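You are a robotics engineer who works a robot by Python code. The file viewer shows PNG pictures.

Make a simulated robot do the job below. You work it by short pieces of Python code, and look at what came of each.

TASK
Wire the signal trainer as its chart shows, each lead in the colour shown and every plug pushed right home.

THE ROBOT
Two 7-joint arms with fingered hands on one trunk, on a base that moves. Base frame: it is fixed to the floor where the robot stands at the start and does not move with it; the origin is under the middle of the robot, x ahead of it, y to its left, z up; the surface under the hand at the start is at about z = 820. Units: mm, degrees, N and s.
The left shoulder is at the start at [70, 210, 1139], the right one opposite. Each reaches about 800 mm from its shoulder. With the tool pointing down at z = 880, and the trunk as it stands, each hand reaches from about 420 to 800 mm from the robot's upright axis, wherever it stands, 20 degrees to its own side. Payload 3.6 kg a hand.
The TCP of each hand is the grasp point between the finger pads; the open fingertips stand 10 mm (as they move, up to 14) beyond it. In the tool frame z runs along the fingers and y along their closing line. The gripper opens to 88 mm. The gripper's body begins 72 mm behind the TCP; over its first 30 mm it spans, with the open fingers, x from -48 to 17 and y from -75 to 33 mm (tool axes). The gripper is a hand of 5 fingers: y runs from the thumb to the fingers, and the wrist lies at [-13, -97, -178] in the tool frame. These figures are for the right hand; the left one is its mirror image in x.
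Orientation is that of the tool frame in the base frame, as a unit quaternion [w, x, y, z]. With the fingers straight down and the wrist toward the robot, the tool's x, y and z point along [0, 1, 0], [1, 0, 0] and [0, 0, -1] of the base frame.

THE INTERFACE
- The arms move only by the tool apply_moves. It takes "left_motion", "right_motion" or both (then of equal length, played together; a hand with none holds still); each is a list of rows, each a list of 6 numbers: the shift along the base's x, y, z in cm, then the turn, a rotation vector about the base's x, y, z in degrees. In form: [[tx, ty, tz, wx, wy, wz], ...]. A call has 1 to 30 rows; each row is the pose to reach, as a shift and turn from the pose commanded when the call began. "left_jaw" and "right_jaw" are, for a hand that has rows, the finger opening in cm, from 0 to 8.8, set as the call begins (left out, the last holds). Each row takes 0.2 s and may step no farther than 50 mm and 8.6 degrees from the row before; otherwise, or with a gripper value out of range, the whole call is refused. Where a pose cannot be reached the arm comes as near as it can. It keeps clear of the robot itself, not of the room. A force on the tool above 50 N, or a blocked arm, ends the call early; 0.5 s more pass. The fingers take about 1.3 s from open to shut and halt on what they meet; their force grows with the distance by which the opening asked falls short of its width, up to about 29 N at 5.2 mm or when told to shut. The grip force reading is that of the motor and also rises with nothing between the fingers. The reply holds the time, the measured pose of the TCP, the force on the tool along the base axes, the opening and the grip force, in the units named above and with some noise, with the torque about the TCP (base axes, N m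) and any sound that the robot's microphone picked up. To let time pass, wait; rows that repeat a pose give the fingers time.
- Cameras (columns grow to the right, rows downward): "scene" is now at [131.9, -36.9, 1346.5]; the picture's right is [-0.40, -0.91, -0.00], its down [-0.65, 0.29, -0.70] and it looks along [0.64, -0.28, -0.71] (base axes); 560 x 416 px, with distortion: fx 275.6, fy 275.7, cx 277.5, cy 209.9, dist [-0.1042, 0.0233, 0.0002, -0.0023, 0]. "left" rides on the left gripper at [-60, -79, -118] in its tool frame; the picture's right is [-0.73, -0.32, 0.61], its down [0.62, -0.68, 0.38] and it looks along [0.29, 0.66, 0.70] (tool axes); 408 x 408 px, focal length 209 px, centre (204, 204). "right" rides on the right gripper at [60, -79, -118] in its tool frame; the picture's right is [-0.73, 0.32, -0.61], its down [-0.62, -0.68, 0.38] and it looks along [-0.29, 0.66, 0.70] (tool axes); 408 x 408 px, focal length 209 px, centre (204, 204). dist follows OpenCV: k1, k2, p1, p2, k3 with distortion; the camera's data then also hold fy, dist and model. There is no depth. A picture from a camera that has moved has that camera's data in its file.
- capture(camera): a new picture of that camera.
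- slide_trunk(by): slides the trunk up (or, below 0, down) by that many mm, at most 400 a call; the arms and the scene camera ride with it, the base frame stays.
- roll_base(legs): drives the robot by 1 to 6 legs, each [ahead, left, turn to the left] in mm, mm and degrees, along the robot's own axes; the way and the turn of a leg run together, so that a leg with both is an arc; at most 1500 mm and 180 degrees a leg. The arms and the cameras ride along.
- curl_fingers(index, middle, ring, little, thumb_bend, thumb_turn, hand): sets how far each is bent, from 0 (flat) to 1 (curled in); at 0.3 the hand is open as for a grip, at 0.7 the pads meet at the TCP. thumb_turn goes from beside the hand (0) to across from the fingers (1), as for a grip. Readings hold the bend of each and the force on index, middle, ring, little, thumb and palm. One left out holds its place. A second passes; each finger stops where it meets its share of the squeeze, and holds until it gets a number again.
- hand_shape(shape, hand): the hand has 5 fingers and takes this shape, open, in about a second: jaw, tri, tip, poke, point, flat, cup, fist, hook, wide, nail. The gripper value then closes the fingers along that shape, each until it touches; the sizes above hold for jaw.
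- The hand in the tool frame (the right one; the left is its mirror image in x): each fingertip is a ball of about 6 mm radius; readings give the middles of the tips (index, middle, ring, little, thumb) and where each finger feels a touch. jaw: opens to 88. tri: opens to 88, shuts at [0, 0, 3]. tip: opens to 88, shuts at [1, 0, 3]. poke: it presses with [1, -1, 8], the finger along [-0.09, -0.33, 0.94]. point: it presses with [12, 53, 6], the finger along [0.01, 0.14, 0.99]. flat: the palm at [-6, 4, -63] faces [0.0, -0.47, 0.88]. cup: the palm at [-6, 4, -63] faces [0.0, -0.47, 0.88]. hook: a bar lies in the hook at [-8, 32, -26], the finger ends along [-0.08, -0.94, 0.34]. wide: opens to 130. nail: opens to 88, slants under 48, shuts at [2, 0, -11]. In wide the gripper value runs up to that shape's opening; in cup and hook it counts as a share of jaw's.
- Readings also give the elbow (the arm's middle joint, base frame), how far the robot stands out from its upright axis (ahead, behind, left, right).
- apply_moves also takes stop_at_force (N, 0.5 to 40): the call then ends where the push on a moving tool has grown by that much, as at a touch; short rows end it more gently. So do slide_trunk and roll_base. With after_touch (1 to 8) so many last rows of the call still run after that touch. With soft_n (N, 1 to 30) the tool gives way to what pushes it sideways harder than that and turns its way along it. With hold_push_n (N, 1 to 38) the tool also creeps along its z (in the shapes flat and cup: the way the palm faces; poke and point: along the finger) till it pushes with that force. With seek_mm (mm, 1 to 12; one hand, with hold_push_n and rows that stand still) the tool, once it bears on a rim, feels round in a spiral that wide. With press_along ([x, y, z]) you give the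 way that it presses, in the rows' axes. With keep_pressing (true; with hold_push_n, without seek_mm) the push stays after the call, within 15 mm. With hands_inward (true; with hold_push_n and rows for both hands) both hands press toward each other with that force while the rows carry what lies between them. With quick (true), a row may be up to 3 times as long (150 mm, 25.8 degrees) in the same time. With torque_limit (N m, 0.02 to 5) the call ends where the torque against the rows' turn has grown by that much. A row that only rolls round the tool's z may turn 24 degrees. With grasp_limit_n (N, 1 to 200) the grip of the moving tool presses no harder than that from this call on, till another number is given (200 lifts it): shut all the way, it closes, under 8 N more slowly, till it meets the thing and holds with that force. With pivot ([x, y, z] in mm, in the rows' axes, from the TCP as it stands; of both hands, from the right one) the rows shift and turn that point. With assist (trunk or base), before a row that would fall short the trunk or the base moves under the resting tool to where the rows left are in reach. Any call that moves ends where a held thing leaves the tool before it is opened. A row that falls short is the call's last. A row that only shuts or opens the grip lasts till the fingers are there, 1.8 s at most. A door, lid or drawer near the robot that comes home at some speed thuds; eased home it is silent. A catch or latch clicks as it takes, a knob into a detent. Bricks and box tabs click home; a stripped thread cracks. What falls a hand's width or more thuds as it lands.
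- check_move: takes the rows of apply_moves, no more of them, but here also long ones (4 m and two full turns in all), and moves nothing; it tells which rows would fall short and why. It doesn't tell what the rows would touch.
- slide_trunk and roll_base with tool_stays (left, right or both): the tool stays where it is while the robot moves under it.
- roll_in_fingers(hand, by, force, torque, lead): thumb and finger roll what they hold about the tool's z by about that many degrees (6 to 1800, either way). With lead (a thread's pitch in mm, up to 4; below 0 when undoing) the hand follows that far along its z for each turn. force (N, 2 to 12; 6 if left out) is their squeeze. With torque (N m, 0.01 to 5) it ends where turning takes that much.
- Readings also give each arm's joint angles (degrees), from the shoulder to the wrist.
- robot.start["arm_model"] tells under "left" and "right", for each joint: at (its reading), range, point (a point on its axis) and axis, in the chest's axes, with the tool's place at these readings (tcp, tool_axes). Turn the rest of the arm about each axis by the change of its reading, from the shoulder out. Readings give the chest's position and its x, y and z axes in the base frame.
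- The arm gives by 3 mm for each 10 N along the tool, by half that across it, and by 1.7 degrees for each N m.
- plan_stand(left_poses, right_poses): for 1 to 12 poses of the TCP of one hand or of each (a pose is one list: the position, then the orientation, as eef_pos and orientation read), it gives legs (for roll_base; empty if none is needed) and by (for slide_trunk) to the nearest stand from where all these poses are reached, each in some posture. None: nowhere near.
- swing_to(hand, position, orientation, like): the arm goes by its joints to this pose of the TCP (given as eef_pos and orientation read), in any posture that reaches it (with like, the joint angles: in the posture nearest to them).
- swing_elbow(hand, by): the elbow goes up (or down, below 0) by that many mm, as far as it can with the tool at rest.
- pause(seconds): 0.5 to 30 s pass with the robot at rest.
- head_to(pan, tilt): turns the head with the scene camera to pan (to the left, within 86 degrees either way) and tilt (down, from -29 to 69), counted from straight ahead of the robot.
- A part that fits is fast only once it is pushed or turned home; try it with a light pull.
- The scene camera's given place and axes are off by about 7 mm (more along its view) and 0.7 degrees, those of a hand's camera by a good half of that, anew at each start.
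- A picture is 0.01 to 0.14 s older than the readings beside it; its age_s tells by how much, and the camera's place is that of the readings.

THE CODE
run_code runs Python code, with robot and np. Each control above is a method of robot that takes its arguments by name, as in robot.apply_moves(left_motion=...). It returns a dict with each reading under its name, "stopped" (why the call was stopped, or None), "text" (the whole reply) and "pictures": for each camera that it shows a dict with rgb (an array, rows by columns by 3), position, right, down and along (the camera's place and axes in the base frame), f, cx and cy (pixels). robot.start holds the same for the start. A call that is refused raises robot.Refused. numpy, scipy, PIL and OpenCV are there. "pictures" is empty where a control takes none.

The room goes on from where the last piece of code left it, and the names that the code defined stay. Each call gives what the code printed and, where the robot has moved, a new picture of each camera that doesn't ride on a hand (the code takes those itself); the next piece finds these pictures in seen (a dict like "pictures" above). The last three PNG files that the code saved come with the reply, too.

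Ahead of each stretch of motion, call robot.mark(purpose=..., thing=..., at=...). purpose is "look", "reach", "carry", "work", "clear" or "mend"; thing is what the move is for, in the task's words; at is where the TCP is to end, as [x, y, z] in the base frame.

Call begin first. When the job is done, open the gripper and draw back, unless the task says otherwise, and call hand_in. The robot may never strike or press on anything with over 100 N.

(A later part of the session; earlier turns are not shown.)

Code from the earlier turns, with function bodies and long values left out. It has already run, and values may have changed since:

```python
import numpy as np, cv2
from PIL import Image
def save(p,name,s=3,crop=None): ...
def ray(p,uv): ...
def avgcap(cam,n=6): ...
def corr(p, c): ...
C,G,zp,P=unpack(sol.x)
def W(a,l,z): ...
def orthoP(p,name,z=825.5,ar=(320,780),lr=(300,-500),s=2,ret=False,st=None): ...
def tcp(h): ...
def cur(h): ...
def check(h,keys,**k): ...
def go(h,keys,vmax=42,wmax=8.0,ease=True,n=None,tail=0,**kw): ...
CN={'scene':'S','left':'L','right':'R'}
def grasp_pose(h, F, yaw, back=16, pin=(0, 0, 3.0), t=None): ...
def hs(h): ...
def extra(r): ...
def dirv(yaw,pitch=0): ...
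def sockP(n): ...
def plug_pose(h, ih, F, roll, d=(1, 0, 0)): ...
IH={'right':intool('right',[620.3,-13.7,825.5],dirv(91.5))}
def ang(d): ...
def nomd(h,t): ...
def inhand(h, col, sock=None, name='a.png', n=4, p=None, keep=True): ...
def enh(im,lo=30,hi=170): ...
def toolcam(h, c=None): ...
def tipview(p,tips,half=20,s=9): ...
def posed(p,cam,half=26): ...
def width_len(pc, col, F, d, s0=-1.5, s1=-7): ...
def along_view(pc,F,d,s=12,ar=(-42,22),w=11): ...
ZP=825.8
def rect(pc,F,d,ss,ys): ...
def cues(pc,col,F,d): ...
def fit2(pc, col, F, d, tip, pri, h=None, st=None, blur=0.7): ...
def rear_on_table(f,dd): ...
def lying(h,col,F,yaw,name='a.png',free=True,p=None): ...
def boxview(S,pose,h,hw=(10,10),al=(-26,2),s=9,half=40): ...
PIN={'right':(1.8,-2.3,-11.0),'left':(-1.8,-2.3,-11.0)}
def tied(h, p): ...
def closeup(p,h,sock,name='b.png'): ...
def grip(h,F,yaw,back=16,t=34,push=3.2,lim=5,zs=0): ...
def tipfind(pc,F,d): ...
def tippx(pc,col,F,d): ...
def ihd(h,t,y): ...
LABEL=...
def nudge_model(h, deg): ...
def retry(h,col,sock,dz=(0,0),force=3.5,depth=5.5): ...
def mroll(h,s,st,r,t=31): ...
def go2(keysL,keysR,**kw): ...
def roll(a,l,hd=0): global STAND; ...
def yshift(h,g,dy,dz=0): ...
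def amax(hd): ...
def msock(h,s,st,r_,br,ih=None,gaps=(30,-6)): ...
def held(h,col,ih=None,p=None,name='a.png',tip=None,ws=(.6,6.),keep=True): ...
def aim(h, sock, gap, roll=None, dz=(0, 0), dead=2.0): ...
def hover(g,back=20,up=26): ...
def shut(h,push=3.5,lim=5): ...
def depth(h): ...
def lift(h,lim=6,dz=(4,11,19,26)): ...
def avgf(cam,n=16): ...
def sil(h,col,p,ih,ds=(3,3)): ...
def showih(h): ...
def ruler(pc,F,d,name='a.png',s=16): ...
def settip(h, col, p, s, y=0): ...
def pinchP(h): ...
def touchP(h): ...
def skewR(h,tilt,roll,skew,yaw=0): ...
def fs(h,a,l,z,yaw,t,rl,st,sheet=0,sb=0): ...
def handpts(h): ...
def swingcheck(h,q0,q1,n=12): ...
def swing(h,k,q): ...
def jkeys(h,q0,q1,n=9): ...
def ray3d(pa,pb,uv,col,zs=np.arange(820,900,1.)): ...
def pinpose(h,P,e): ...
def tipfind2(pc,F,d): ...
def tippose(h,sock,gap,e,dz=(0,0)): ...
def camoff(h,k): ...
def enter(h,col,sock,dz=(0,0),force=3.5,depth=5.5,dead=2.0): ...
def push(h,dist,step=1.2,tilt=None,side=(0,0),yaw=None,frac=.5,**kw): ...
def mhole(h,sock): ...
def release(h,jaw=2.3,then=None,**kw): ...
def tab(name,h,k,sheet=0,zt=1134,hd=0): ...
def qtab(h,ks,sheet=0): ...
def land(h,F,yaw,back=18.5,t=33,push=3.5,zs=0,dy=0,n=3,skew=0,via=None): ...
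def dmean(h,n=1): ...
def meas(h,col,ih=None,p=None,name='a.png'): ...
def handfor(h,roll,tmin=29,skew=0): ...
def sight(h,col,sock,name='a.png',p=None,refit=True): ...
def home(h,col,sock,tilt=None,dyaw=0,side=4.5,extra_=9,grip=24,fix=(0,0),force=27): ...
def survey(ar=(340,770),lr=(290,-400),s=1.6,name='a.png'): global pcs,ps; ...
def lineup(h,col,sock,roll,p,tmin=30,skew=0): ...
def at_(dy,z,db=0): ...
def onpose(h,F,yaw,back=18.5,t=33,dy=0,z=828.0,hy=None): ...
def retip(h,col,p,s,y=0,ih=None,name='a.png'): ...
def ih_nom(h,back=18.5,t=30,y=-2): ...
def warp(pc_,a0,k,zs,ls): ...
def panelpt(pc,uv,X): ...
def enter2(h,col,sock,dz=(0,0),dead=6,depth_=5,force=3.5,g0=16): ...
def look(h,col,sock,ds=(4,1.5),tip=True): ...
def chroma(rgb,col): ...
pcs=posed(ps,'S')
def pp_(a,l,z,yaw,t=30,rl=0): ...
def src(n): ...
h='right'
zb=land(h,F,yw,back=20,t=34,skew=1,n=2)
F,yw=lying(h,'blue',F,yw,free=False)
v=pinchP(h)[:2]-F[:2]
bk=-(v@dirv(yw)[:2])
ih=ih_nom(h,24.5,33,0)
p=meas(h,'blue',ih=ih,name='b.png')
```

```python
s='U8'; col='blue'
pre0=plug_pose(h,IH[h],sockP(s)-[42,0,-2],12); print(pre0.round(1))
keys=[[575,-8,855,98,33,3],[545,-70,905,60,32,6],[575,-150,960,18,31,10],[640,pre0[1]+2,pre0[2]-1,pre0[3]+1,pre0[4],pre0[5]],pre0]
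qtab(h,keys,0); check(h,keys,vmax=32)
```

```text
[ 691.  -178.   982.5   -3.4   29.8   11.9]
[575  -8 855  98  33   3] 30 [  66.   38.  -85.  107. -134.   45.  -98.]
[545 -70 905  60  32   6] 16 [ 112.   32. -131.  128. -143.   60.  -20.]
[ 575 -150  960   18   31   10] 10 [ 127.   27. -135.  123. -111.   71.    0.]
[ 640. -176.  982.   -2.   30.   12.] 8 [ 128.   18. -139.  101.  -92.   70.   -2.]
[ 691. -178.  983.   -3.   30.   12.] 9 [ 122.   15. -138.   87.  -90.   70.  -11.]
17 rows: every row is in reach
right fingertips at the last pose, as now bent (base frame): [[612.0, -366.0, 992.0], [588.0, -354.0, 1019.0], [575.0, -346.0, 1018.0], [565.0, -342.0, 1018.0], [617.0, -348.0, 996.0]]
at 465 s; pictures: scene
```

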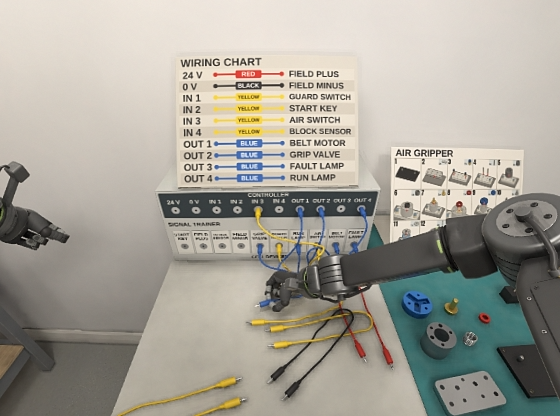

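```python
r=go(h,keys,jaw=0,grasp_limit_n=21,vmax=30); hs(h); extra(r); print(depth(h))
ih=IH[h]; p=meas(h,col,ih=ih); save(p,'b.png',2.4)
```

```text
right at [ 691.3 -179.9  983.    -3.3   29.7   11.8] F [ 0.2  0.5 -0.7] w 3.5 grip 9.9 q [120, 18, -134, 87, -93, 74, -10] t 468.9
  tips [2.3, 6.4, -10.7] [1.3, -11.1, -11.1] ff [10.8, 0.1, 0.1, 0.1, 10.7, 0.1] touch [[1.4, 2.4, -8.6], None, None, None, [1.1, -7.1, -9.6]] M [-0.01  0.02  0.  ]
1.8
tip reads 19.0; in tool [25.6 -5.   3.5] tilt 24.0 yaw -6.0 back 27.7 axis-pinch [-1.4  0.3  3.2] th 6.2
at 469 s; pictures: scene, a.png, b.png
```

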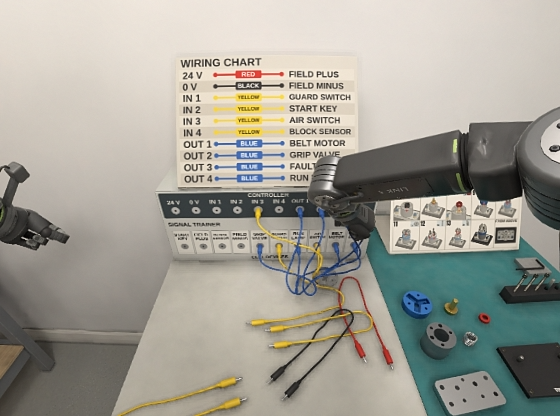

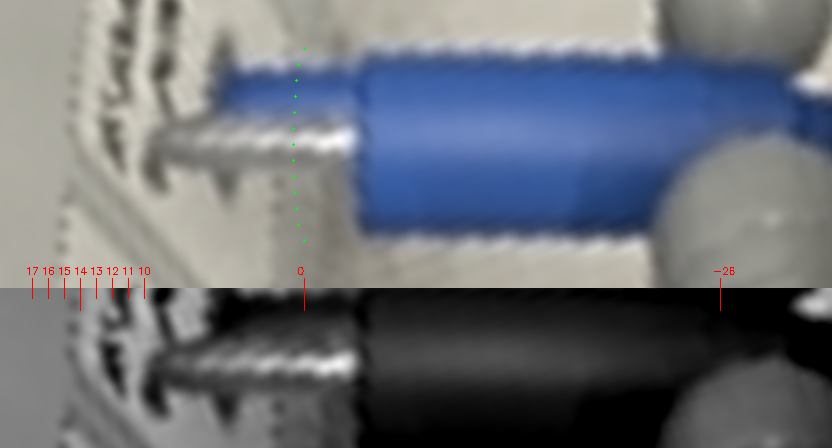

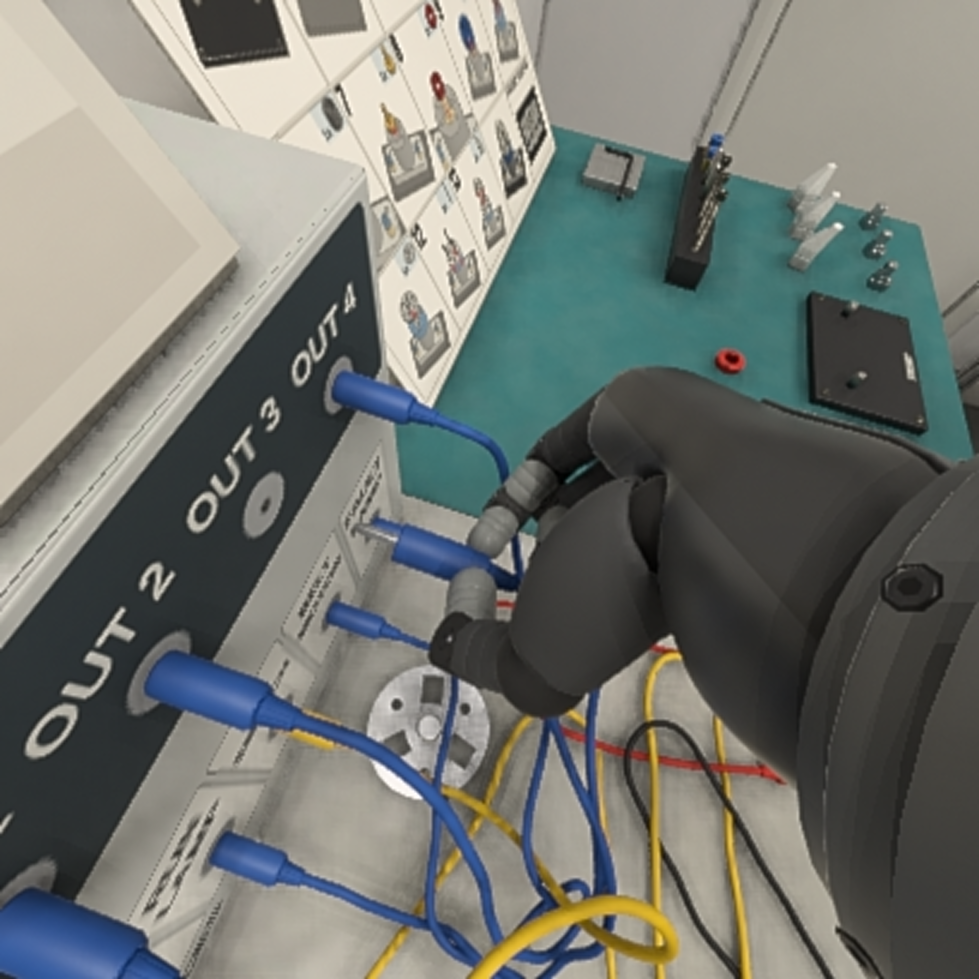

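```python
IH[h]=ih
_=sight(h,col,s,p=p,refit=False,name=None)
e=handfor(h,12,30,0); k=tippose(h,s,22,e); print(k.round(1))
r=go(h,[k],vmax=9); hs(h)
p=meas(h,col,ih=ih,name='c.png'); _=sight(h,col,s,p=p,refit=False); closeup(p,h,s); print(depth(h))
```

```text
sockets ['U8'] off [ 0.3 -0.7  0.4] dir [ 0.1 -0.1]
   tip-socket [-28.   -1.1   2. ]  face-socket [-42.   -1.2   2. ] camera off panel 72
[ 711.3 -178.7  980.8   -3.4   30.    11.9]
right at [ 711.3 -176.6  982.5   -3.4   30.    11.9] F [ 0.   0.7 -0.9] w 3.4 grip 9.3 q [118, 16, -134, 81, -93, 74, -14] t 470.0
  tips [5.2, 5.9, -10.2] [1.3, -11.1, -11.1] ff [8.8, 0.0, 0.0, 0.0, 8.7, 0.0] touch [[3.8, 3.3, -9.0], None, None, None, [2.4, -7.5, -8.8]] M [ 0.04 -0.01  0.  ]
tip reads 15.7; in tool [21.9 -6.2  1.8] tilt 22.1 yaw -10.0 back 22.3 axis-pinch [-1.6  0.3  4.1] th 1.0
sockets ['U8'] off [ 0.9  1.  -0. ] dir [4.9 9.6]
   tip-socket [-9.4  3.4  6.2]  face-socket [-23.1   2.2   3.9] camera off panel 53
1.6
at 470 s; pictures: scene, c.png, a.png, b.png
```

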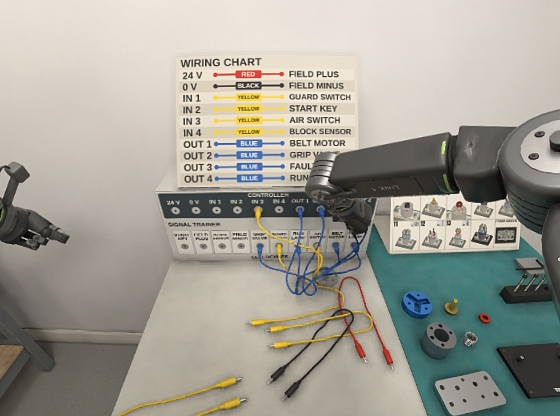

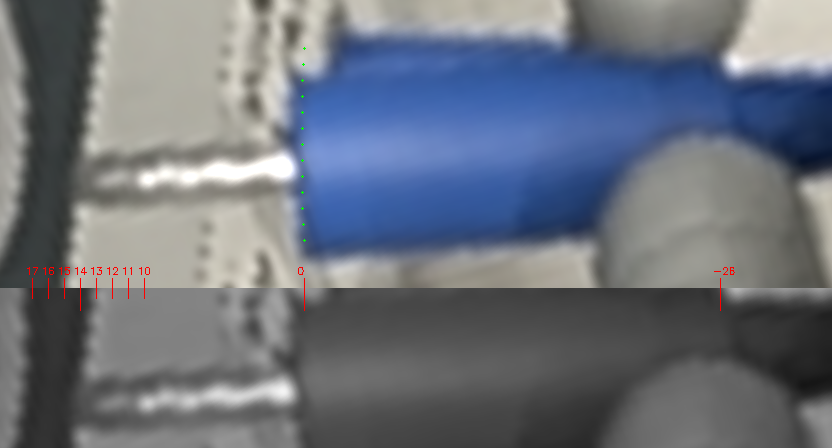

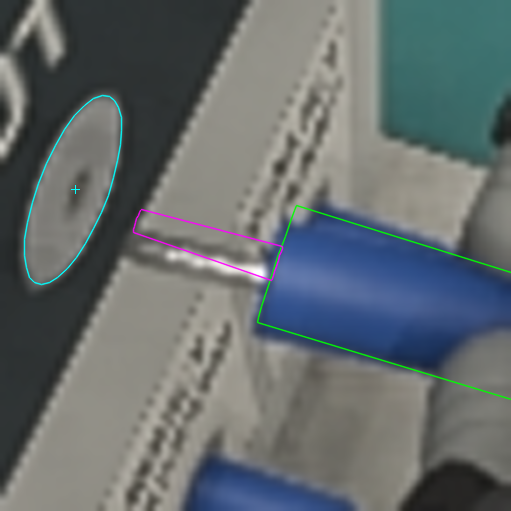

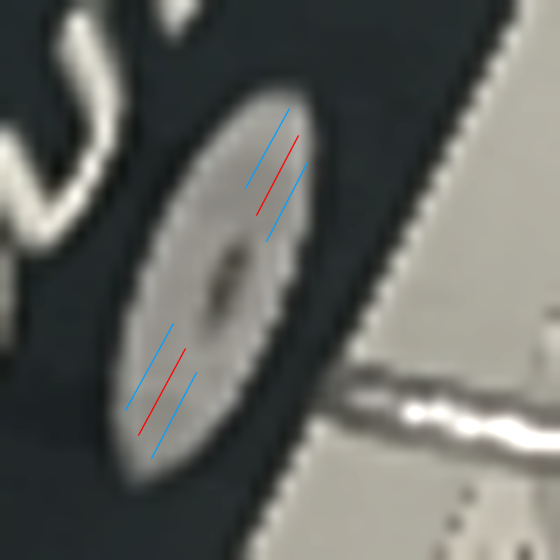

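```python
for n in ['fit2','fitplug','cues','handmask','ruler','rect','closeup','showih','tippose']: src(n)
save(p,'a.png',2.4)
pc=corr(tied(h,p),C[CN[h]])
im=cv2.resize(p['rgb'][195:265,130:230],None,fx=10,fy=10,interpolation=cv2.INTER_CUBIC); Image.fromarray(im).save('b.png')
```

```text
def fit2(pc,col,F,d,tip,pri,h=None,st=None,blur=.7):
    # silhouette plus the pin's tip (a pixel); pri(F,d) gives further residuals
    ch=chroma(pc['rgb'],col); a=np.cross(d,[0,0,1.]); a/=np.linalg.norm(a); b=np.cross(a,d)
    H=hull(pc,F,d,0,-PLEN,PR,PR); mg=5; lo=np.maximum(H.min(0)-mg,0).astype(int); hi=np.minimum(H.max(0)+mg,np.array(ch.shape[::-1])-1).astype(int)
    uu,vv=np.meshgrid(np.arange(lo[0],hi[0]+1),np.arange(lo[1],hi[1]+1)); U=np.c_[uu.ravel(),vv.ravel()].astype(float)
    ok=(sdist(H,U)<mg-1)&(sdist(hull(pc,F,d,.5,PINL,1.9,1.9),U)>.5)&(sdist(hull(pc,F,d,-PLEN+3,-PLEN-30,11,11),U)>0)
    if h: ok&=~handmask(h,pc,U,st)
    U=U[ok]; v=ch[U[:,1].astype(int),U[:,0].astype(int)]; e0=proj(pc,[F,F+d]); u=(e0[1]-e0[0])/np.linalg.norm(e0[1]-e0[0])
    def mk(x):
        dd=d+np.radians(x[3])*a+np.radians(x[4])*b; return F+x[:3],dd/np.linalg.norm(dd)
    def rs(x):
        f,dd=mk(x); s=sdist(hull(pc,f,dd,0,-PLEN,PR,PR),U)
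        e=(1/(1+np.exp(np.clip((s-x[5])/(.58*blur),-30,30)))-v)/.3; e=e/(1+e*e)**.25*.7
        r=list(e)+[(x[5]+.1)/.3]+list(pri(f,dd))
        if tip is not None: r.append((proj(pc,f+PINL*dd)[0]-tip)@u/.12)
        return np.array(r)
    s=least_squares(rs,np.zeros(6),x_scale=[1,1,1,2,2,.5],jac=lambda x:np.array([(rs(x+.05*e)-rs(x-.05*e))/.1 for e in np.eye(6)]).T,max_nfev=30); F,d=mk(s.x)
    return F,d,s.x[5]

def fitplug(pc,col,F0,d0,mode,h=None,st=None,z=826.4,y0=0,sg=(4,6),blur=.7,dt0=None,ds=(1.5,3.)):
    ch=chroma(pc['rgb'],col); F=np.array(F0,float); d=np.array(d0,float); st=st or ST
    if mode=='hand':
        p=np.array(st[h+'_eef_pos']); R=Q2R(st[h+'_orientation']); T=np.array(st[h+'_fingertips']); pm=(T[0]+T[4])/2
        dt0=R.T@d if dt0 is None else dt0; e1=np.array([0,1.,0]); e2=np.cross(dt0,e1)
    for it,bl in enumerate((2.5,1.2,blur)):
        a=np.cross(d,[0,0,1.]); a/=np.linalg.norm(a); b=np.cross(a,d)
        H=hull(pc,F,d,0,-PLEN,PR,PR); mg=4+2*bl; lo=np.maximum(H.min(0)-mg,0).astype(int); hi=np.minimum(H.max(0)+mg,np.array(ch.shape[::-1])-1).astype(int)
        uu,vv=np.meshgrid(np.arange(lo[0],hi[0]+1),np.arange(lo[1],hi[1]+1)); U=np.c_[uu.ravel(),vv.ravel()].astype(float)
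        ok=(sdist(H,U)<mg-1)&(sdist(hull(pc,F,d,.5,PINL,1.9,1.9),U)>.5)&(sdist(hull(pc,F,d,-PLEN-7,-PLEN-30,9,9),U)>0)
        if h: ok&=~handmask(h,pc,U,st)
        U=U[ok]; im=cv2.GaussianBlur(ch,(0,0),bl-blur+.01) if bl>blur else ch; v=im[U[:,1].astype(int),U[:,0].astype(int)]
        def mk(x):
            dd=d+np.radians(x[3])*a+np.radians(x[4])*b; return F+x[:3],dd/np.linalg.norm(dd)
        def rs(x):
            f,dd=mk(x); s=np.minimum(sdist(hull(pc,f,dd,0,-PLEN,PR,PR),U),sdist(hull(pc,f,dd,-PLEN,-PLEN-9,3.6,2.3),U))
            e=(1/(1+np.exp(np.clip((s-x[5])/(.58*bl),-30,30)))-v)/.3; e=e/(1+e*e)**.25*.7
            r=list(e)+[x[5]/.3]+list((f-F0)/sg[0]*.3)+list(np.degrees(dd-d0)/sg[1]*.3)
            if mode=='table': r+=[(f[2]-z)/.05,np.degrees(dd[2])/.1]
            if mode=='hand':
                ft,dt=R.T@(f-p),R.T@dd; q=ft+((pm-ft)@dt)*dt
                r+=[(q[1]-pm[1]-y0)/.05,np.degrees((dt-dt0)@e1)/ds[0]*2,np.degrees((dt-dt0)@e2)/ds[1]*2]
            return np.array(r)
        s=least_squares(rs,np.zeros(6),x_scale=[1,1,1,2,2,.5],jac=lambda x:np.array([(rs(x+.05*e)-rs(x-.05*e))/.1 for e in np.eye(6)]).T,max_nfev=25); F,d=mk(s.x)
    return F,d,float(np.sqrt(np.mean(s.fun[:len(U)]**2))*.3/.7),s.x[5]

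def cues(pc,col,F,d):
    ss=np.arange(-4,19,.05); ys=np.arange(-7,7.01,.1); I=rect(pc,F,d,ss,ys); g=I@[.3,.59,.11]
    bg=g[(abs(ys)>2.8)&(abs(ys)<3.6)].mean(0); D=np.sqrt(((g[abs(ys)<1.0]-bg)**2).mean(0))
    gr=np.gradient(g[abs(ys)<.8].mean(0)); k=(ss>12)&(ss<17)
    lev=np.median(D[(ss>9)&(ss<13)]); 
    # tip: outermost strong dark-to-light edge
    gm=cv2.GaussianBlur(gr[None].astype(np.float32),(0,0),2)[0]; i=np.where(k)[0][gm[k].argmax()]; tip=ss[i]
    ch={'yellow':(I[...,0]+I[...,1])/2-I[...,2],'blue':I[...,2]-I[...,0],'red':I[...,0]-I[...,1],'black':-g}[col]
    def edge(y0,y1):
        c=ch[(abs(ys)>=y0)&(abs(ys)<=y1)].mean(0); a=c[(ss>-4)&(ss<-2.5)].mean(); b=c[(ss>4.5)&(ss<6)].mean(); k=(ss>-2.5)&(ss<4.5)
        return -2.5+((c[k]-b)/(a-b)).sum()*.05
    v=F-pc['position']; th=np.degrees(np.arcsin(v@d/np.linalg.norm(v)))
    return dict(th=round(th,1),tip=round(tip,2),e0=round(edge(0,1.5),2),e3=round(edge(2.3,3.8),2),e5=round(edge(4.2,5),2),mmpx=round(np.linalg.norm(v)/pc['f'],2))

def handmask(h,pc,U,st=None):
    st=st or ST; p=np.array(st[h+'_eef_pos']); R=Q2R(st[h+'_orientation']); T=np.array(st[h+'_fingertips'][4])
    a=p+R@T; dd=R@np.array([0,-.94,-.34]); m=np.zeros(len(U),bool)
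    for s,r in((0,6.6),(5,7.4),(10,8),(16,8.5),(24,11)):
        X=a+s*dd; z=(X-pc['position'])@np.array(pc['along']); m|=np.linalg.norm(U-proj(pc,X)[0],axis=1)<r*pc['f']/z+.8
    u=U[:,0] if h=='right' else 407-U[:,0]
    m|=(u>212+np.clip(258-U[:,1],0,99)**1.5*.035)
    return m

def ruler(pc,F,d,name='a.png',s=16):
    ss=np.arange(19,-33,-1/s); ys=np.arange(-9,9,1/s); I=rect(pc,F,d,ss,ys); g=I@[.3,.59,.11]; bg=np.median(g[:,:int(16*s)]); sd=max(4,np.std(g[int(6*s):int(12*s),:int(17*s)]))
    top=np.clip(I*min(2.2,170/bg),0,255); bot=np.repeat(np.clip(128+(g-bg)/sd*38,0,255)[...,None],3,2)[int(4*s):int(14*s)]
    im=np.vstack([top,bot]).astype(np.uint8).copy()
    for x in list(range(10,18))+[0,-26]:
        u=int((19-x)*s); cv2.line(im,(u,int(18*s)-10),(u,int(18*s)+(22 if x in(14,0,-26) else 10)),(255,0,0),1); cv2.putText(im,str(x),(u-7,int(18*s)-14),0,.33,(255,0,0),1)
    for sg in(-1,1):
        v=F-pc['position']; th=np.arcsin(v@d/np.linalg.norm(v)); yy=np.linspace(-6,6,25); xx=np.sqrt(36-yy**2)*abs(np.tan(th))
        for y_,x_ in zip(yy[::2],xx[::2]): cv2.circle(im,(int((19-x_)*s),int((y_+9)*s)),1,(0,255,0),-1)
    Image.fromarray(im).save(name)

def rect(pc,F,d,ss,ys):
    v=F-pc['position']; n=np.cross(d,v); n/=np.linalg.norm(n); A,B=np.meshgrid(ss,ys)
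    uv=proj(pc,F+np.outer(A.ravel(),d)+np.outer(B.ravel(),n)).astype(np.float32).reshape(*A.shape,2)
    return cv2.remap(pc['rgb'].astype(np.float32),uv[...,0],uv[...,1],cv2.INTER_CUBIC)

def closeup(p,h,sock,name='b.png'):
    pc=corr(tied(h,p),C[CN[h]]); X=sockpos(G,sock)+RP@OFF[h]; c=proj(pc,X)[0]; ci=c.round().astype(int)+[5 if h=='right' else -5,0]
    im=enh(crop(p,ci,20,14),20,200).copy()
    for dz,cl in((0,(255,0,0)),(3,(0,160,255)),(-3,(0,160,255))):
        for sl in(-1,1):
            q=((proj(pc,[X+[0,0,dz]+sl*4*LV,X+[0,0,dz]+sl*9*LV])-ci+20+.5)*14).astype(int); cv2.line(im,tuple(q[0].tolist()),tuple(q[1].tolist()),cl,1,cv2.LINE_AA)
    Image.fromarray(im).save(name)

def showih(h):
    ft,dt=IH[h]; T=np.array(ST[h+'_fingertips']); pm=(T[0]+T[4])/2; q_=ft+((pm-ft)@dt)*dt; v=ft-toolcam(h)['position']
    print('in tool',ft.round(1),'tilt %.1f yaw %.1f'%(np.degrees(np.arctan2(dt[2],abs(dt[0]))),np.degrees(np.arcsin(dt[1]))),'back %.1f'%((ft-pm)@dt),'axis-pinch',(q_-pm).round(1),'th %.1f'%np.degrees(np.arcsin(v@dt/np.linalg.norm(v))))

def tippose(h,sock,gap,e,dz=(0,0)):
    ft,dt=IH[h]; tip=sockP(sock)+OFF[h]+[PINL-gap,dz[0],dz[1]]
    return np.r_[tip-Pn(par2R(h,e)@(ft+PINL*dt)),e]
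at 470 s; pictures: a.png, b.png
```

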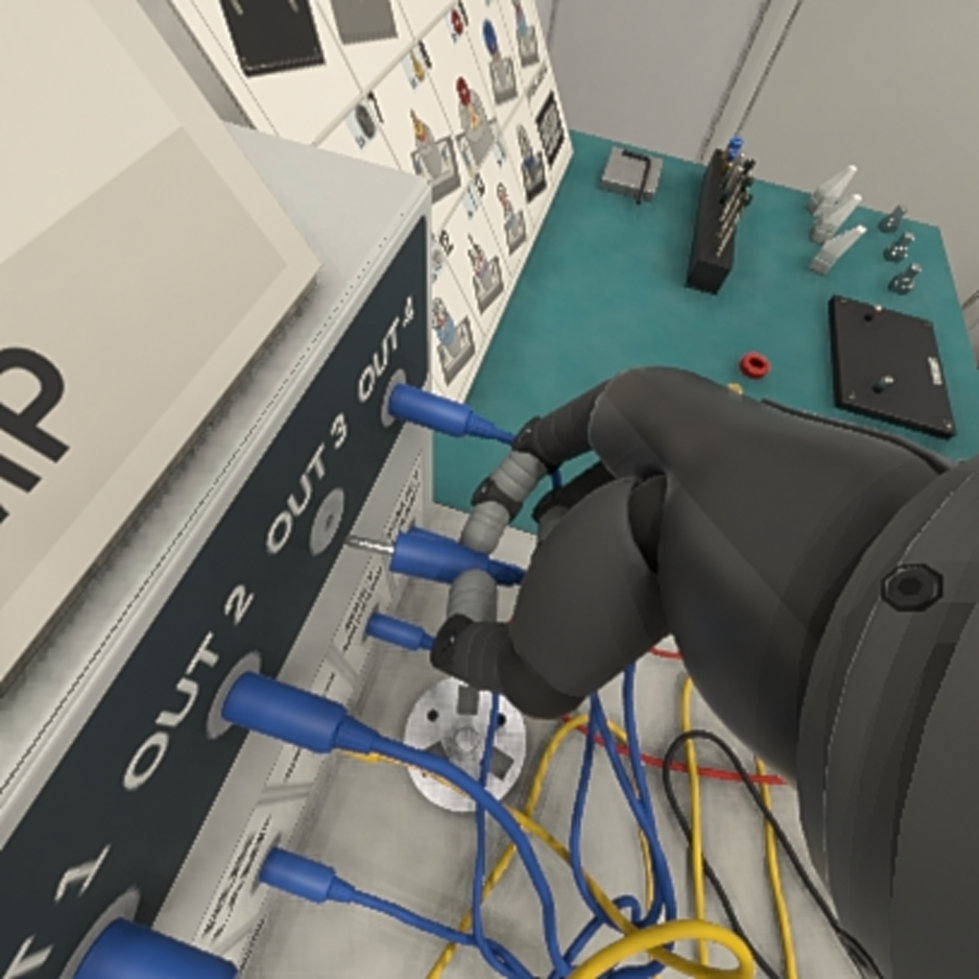

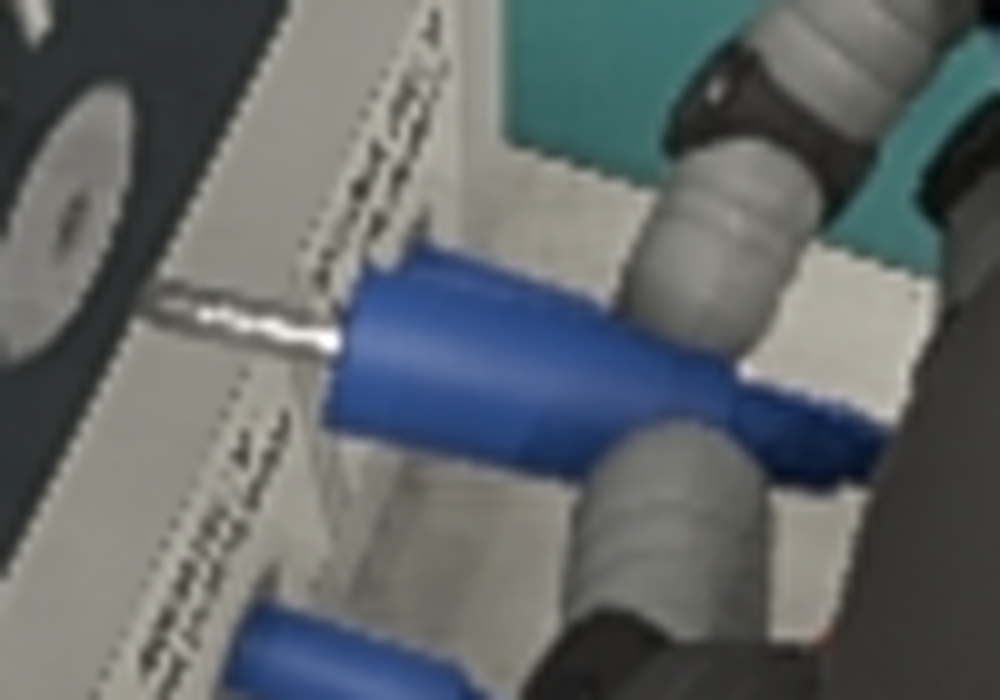

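```python
def paint(p,poly,colr,o=(130,195),s=10):
    m=np.zeros((408*8,408*8),np.uint8); P=((np.array(poly,float)/s+o)*8).round().astype(np.int32); cv2.fillPoly(m,[P],255)
    m=cv2.GaussianBlur(cv2.resize(m,(408,408),interpolation=cv2.INTER_AREA).astype(np.float32)/255,(0,0),.5)[...,None]
    q=dict(p); q['rgb']=(p['rgb']*(1-m)+np.array(colr)*m).astype(np.uint8); return q
p2=paint(p,[(372,266),(640,330),(640,270),(420,210)],(140,138,128))
ih2=ih_nom(h,24,30,-13)
pc,F,d=sil(h,col,p2,ih2,ds=(8,2)); showih(h)
tp_=np.array([130+13.7-.5,195+29.8-.5]); X=pc['position']+ray(pc,tp_)[0]*100 if ray(pc,tp_).ndim>1 else pc['position']+ray(pc,tp_)*100
v=F-pc['position']; n=np.cross(d,v); n/=np.linalg.norm(n); sol=np.linalg.solve(np.c_[d,n,-(X-pc['position'])],pc['position']-F); print(sol)
settip(h,col,p2,sol[0],sol[1]); pp,R=tcp(h); ruler(pc,pp+R@IH[h][0],R@IH[h][1],'c.png'); _=sight(h,col,s,p=p,refit=False)
```

```text
in tool [21.2 -6.6  4. ] tilt 29.7 yaw -10.7 back 23.2 axis-pinch [-1.9  0.3  3.4] th 7.0
[14.8  -0.24  1.51]
in tool [21.9 -7.3  3.1] tilt 26.0 yaw -12.3 back 23.3 axis-pinch [-1.8  0.3  3.8] th 3.3
sockets ['U8'] off [ 0.9  1.  -0. ] dir [7.9 6.3]
   tip-socket [-8.6  5.4  4.5]  face-socket [-22.4   3.5   3. ] camera off panel 53
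at 470 s; pictures: c.png, a.png
```

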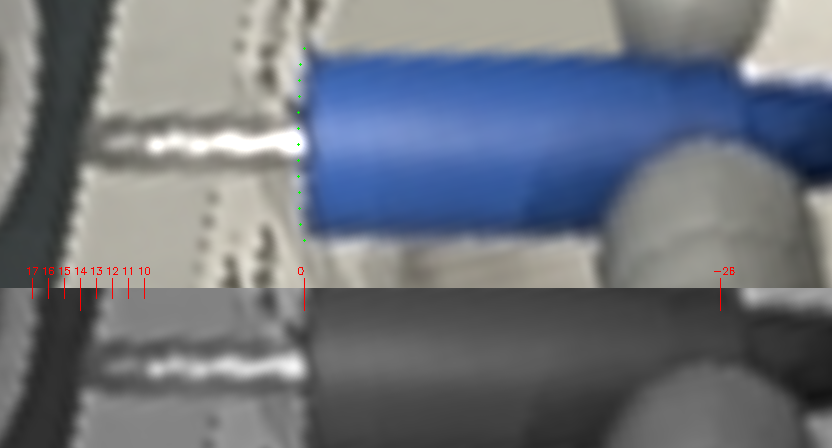

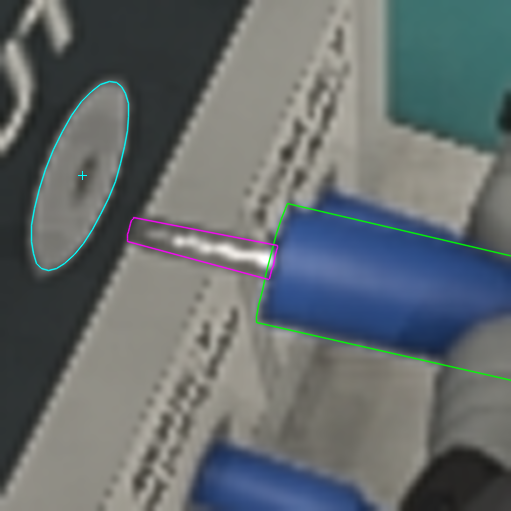

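```python
k=aim(h,s,17.5,dead=3); print(k.round(1),camoff(h,k)); qtab(h,[k,k+[22,0,0,0,0,0]])
r=go(h,[k],vmax=5,wmax=3); hs(h); ihb=IH[h]
p=avgcap(h,6); _=sight(h,col,s,p=p,refit=False); closeup(p,h,s)
im=cv2.resize(p['rgb'][195:265,130:230],None,fx=10,fy=10,interpolation=cv2.INTER_CUBIC); Image.fromarray(im).save('c.png'); print(depth(h))
```

```text
[ 715.2 -178.6  980.7   -9.9   25.5   11.4] 27.10736053017581
[ 715. -179.  981.  -10.   25.   11.] 7 [ 118.    9. -140.   71.  -80.   74.  -19.]
[ 737. -179.  981.  -10.   25.   11.] 6 [ 115.    7. -139.   63.  -79.   75.  -24.]
right at [ 715.3 -179.6  979.4  -10.    25.6   11.2] F [-0.2  0.2 -0.4] w 3.5 grip 9.6 q [115, 13, -132, 72, -87, 79, -17] t 471.4
  tips [5.2, 5.9, -10.2] [1.3, -11.1, -11.1] ff [8.9, 0.0, 0.1, 0.0, 8.9, 0.0] touch [[3.6, 3.3, -8.8], None, None, None, [1.8, -8.2, -9.3]] M [0. 0. 0.]
sockets ['U8'] off [-0.  -0.4  0.1] dir [2.2 1.9]
   tip-socket [-2.6  0.3 -1.5]  face-socket [-16.6  -0.2  -2. ] camera off panel 32
1.6
at 471 s; pictures: scene, a.png, b.png, c.png
```

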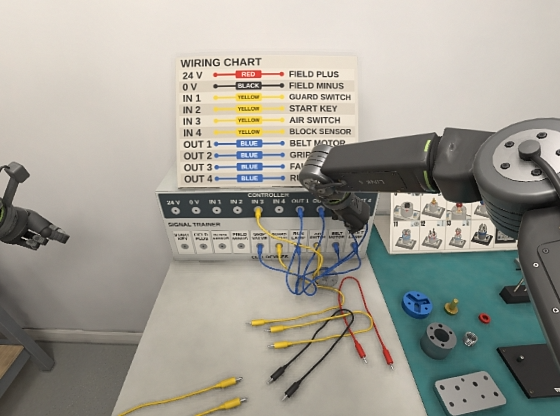

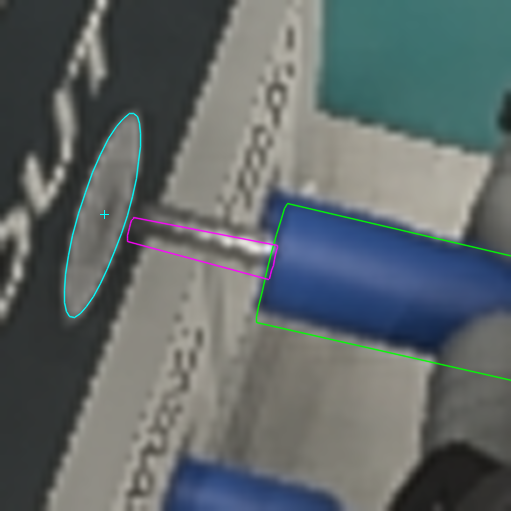

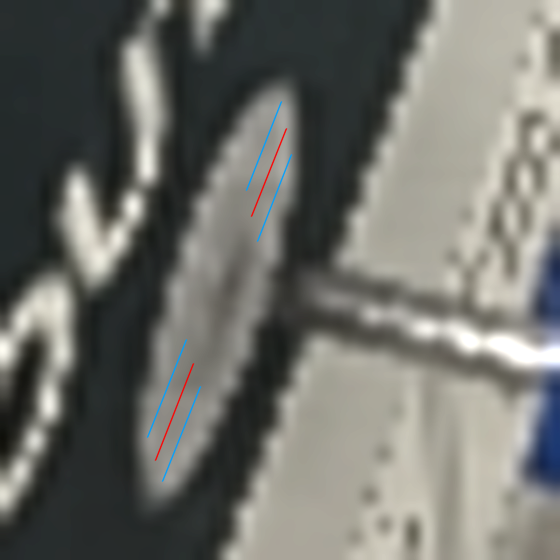

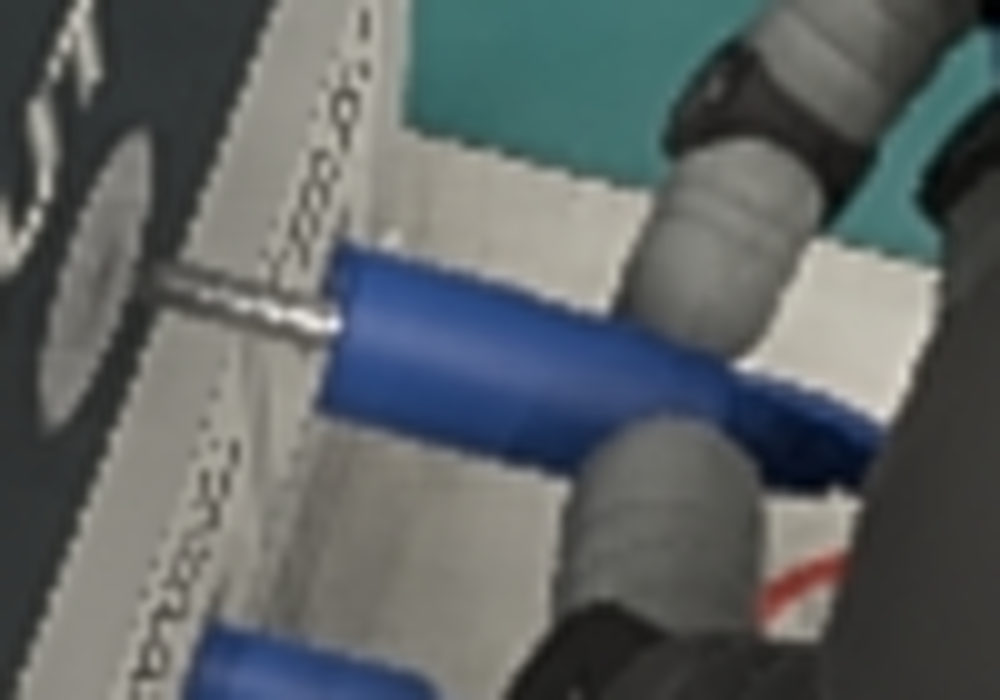

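```python
def tipat(h,col,p,tp_,ih,ds=(6,3),name='c.png'):
    pc,F,d=sil(h,col,p,ih,ds=ds); showih(h)
    rr=np.array(ray(pc,np.array(tp_))).reshape(-1); v=F-pc['position']; n=np.cross(d,v); n/=np.linalg.norm(n); sol=np.linalg.solve(np.c_[d,n,-rr*100],pc['position']-F); print('tip',sol[:2].round(1))
    settip(h,col,p,sol[0],sol[1]); pp,R=tcp(h); ruler(pc,pp+R@IH[h][0],R@IH[h][1],name)
p2=paint(p,[(345,252),(560,303),(560,260),(345,215)],(150,148,138))
tipat(h,col,p2,[130+13.2-.5,195+27.2-.5],ihb); _=sight(h,col,s,p=p,refit=False)
```

```text
in tool [22.8 -7.4  2.4] tilt 26.0 yaw -12.3 back 23.7 axis-pinch [-1.3  0.3  2.9] th 3.5
tip [14.2 -1.1]
in tool [23.  -6.8  2.7] tilt 23.9 yaw -10.9 back 23.8 axis-pinch [-1.6  0.3  3.8] th 2.6
sockets ['U8'] off [-0.  -0.4  0.1] dir [0.4 3.7]
   tip-socket [-1.9 -0.9 -0.3]  face-socket [-15.9  -1.   -1.2] camera off panel 32
at 471 s; pictures: c.png, a.png
```

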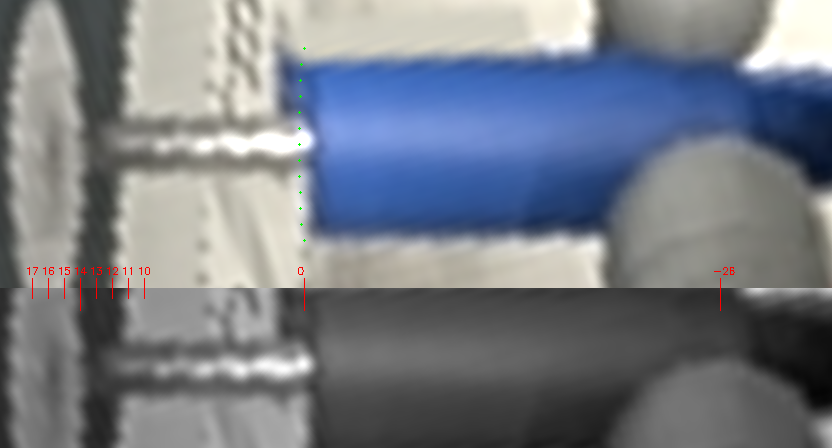

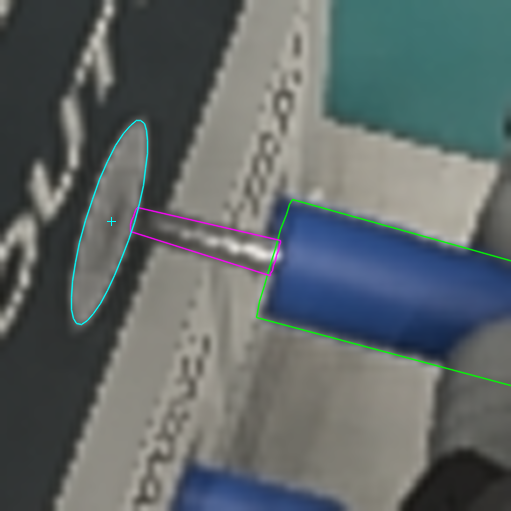

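```python
robot.mark(purpose='work',thing='blue plug into '+LABEL[s],at=list(W(*aim(h,s,0)[:3])))
p=enter2(h,col,s,(0,0),dead=5,g0=15.8)
```

```text
right at [ 720.3 -177.9  979.2   -9.9   25.7   11.2] F [-1.4  0.9  0.7] w 3.4 grip 15.2 q [114, 12, -132, 70, -87, 79, -18] t 473.7
  tips [5.2, 5.9, -10.2] [1.8, -11.5, -11.0] ff [9.7, 0.1, 0.0, 0.1, 10.6, 0.0] touch [[3.2, 3.1, -8.9], None, None, None, [3.8, -8.0, -7.7]] M [ 0.03 -0.04  0.04]
in tool [22.9 -7.1  1.6] tilt 24.0 yaw -11.6 back 23.1 axis-pinch [-1.3  0.3  3. ] th 2.2
sockets ['U8'] off [-0.5  0.6 -0.3] dir [1.2 3.9]
   tip-socket [3.1 0.2 1. ]  face-socket [-10.8  -0.1   0.1] camera off panel 27
pinch-axis [-34.1  -0.8   1.8] depth 2.0
at 474 s; pictures: scene, a.png, b.png
```

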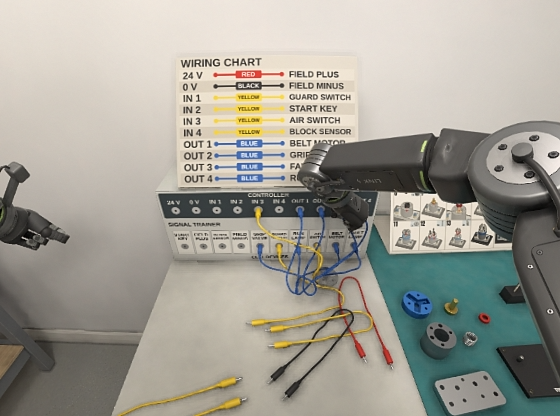

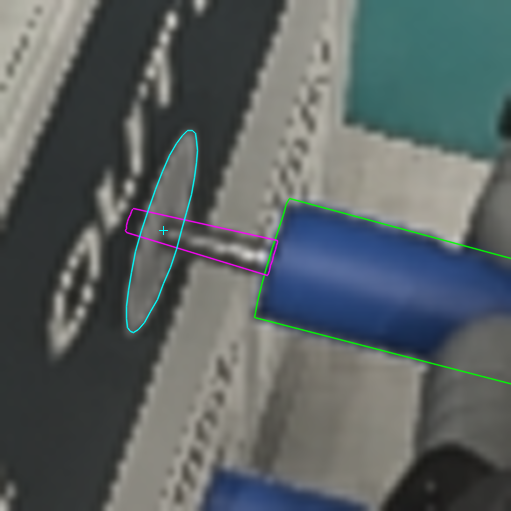

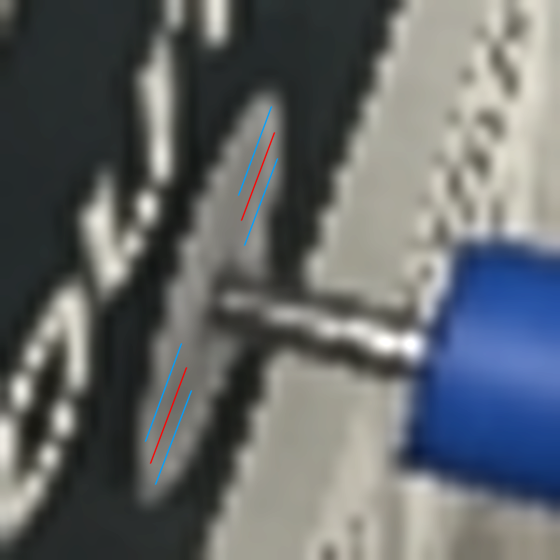

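```python
r=push(h,3,step=.7,tilt=30,yaw=-4,side=(.5,.4),frac=1,grasp_limit_n=10,stop_at_force=7); hs(h); extra(r); print(mhole(h,s)); p=look(h,col,s)
```

```text
right at [ 721.7 -178.9  980.2   -4.3   29.8   11.2] F [-4.4  0.4 -0.3] w 3.1 grip 10.0 q [116, 14, -133, 76, -92, 74, -16] t 475.1
  tips [4.3, 6.9, -8.6] [3.2, -11.3, -12.2] ff [10.6, 0.0, 0.0, 0.0, 11.2, 0.1] touch [[3.4, 4.0, -6.6], None, None, None, [0.6, -6.8, -6.8]] M [ 0.03 -0.06  0.04]
[ 30. -27.  15.]
in tool [21.9 -5.5  2.9] tilt 24.0 yaw -9.4 back 22.3 axis-pinch [-1.9  0.3  4.4] th 3.0
sockets ['U8'] off [-1.8 -0.3 -0.3] dir [3.8 7.4]
   tip-socket [4.4 1.5 2.5]  face-socket [-9.4  0.6  0.6] camera off panel 38
pinch-axis [-32.1  -1.5   2.5] depth 4.1 tip reads 18.8
at 475 s; pictures: scene, a.png, c.png, b.png
```

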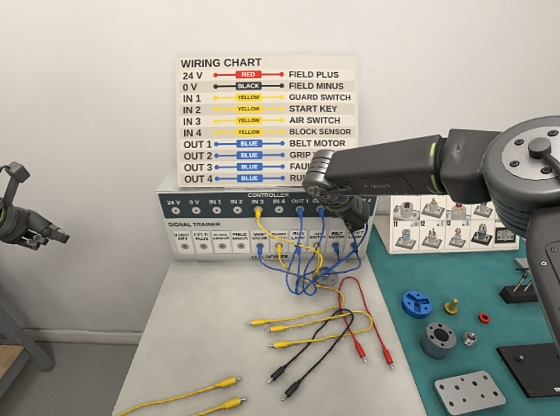

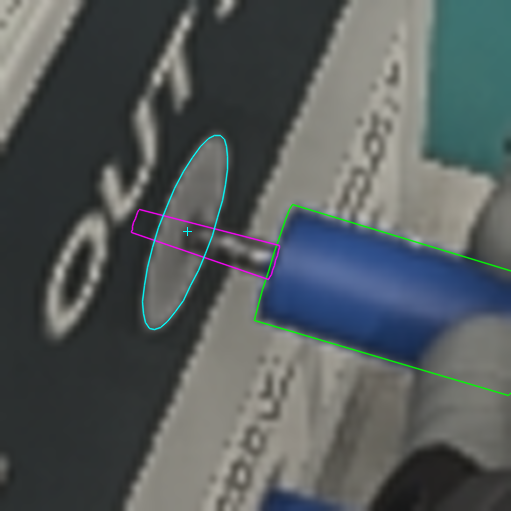

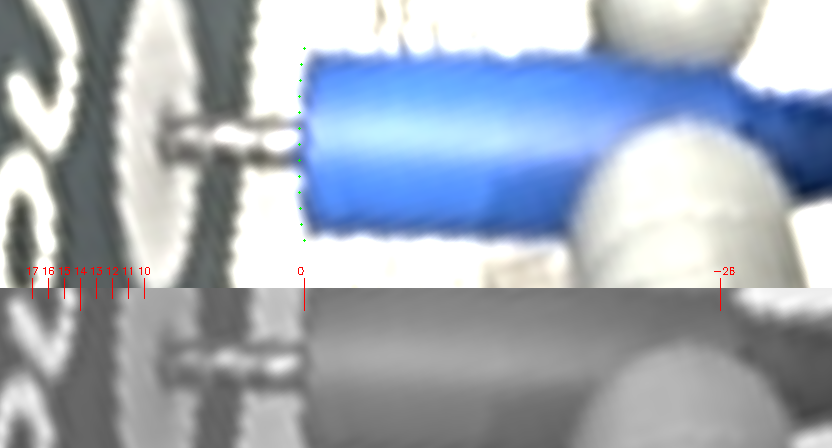

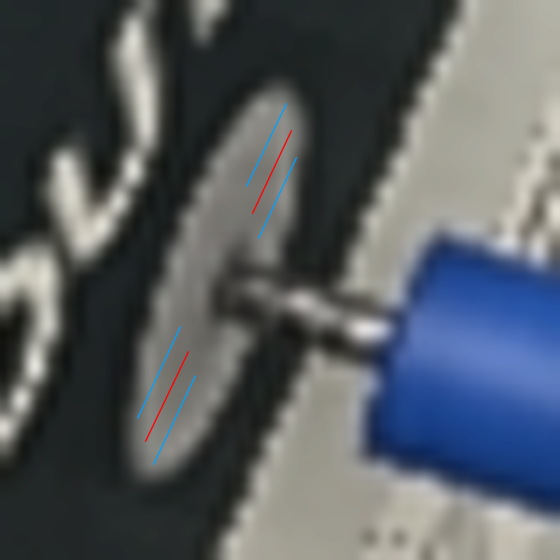

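```python
ok=home(h,col,s,tilt=30,dyaw=0,fix=(.6,1.0),side=4,grip=22); print(ok)
```

```text
right at [ 736.8 -175.8  984.2   -4.6   30.2   11.2] F [-16.9  -3.8   0.6] w 3.7 grip 22.2 q [114, 12, -132, 69, -91, 74, -19] t 477.7
  tips [3.2, 8.2, -9.3] [-0.2, -9.2, -11.8] ff [26.8, 0.0, 0.0, 0.1, 19.5, 0.0] touch [[1.6, 4.9, -4.8], None, None, None, [-2.2, -6.7, -9.0]] M [ 0.06 -0.07 -0.09]
  > heard: snap
M at hole [43. 21. -9.]
moved in hand [-3.6  2.  -1. ] 1.2 deg sockets [] off [-1.8 -0.3 -0.3] dir [3.3 9.1]
   tip-socket [15.7  2.9  5.6]  face-socket [1.9 2.1 3.4] camera off panel 24
pinch-axis [-19.2   0.3   5.2] 4.0
True
at 478 s; pictures: scene, a.png, b.png
```

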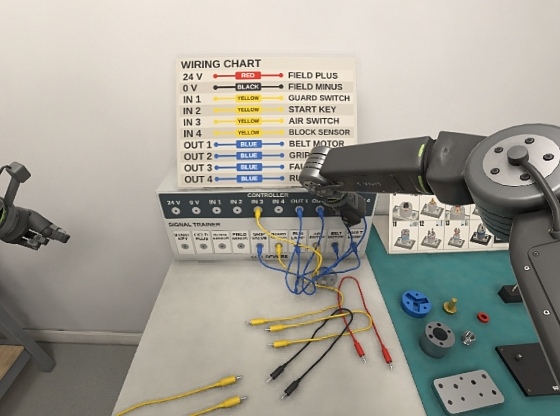

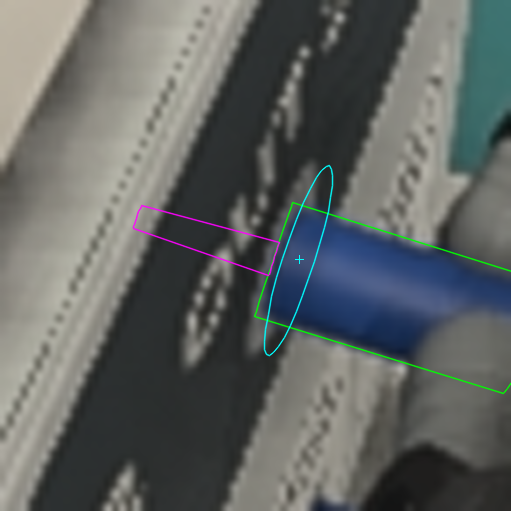

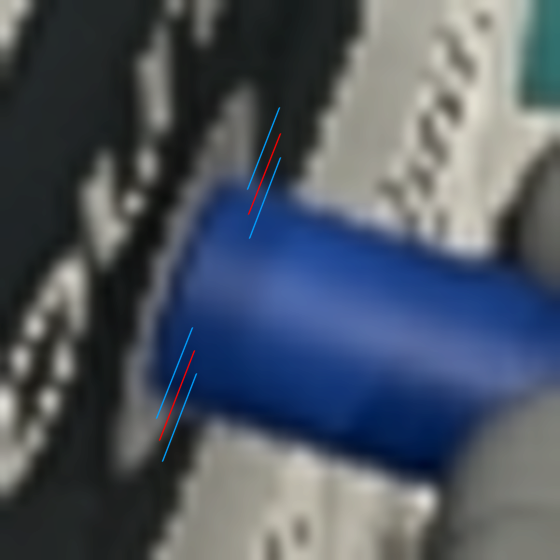

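```python
survey(ar=(350,720),lr=(290,-290),s=1.9,name='a.png')
orthoP(pcs,'b.png',ZP,(380,600),(60,-240),3.6,st=20);
BL=(-7,30,55,80,110,150,200)
g=grasp_pose('right',[417,-42,828.6],130,back=18.5,pin=PIN['right'],t=33)
tab('K2 pick','right',[g,hover(g,20,42)])
ihn=ih_nom('right',18.5,30,-2)
for s_,rl in (('L3',15),('L3',5),('L2',15),('L2',30)):
    tab(s_+str(rl),'right',[plug_pose('right',ihn,sockP(s_)-[gp,0,0],rl) for gp in (42,-6)])
g=grasp_pose('right',[503,-9,828.6],97,back=18.5,pin=PIN['right'],t=33)
tab('F2 pick','right',[g,hover(g,20,42)])
```

```text
K2 pick [20, 11, 4, -2, -3, -1, 0]
L315 [-99, -99, -4, 9, 12, 12, 13]
L35 [-99, -99, -99, -99, 6, 8, 8]
L215 [-99, -99, -99, -99, 2, 11, 12]
L230 [-99, -99, -99, 11, 16, 20, 20]
F2 pick [14, 18, 18, 18, 19, 21, 26]
at 478 s; pictures: a.png, b.png
```

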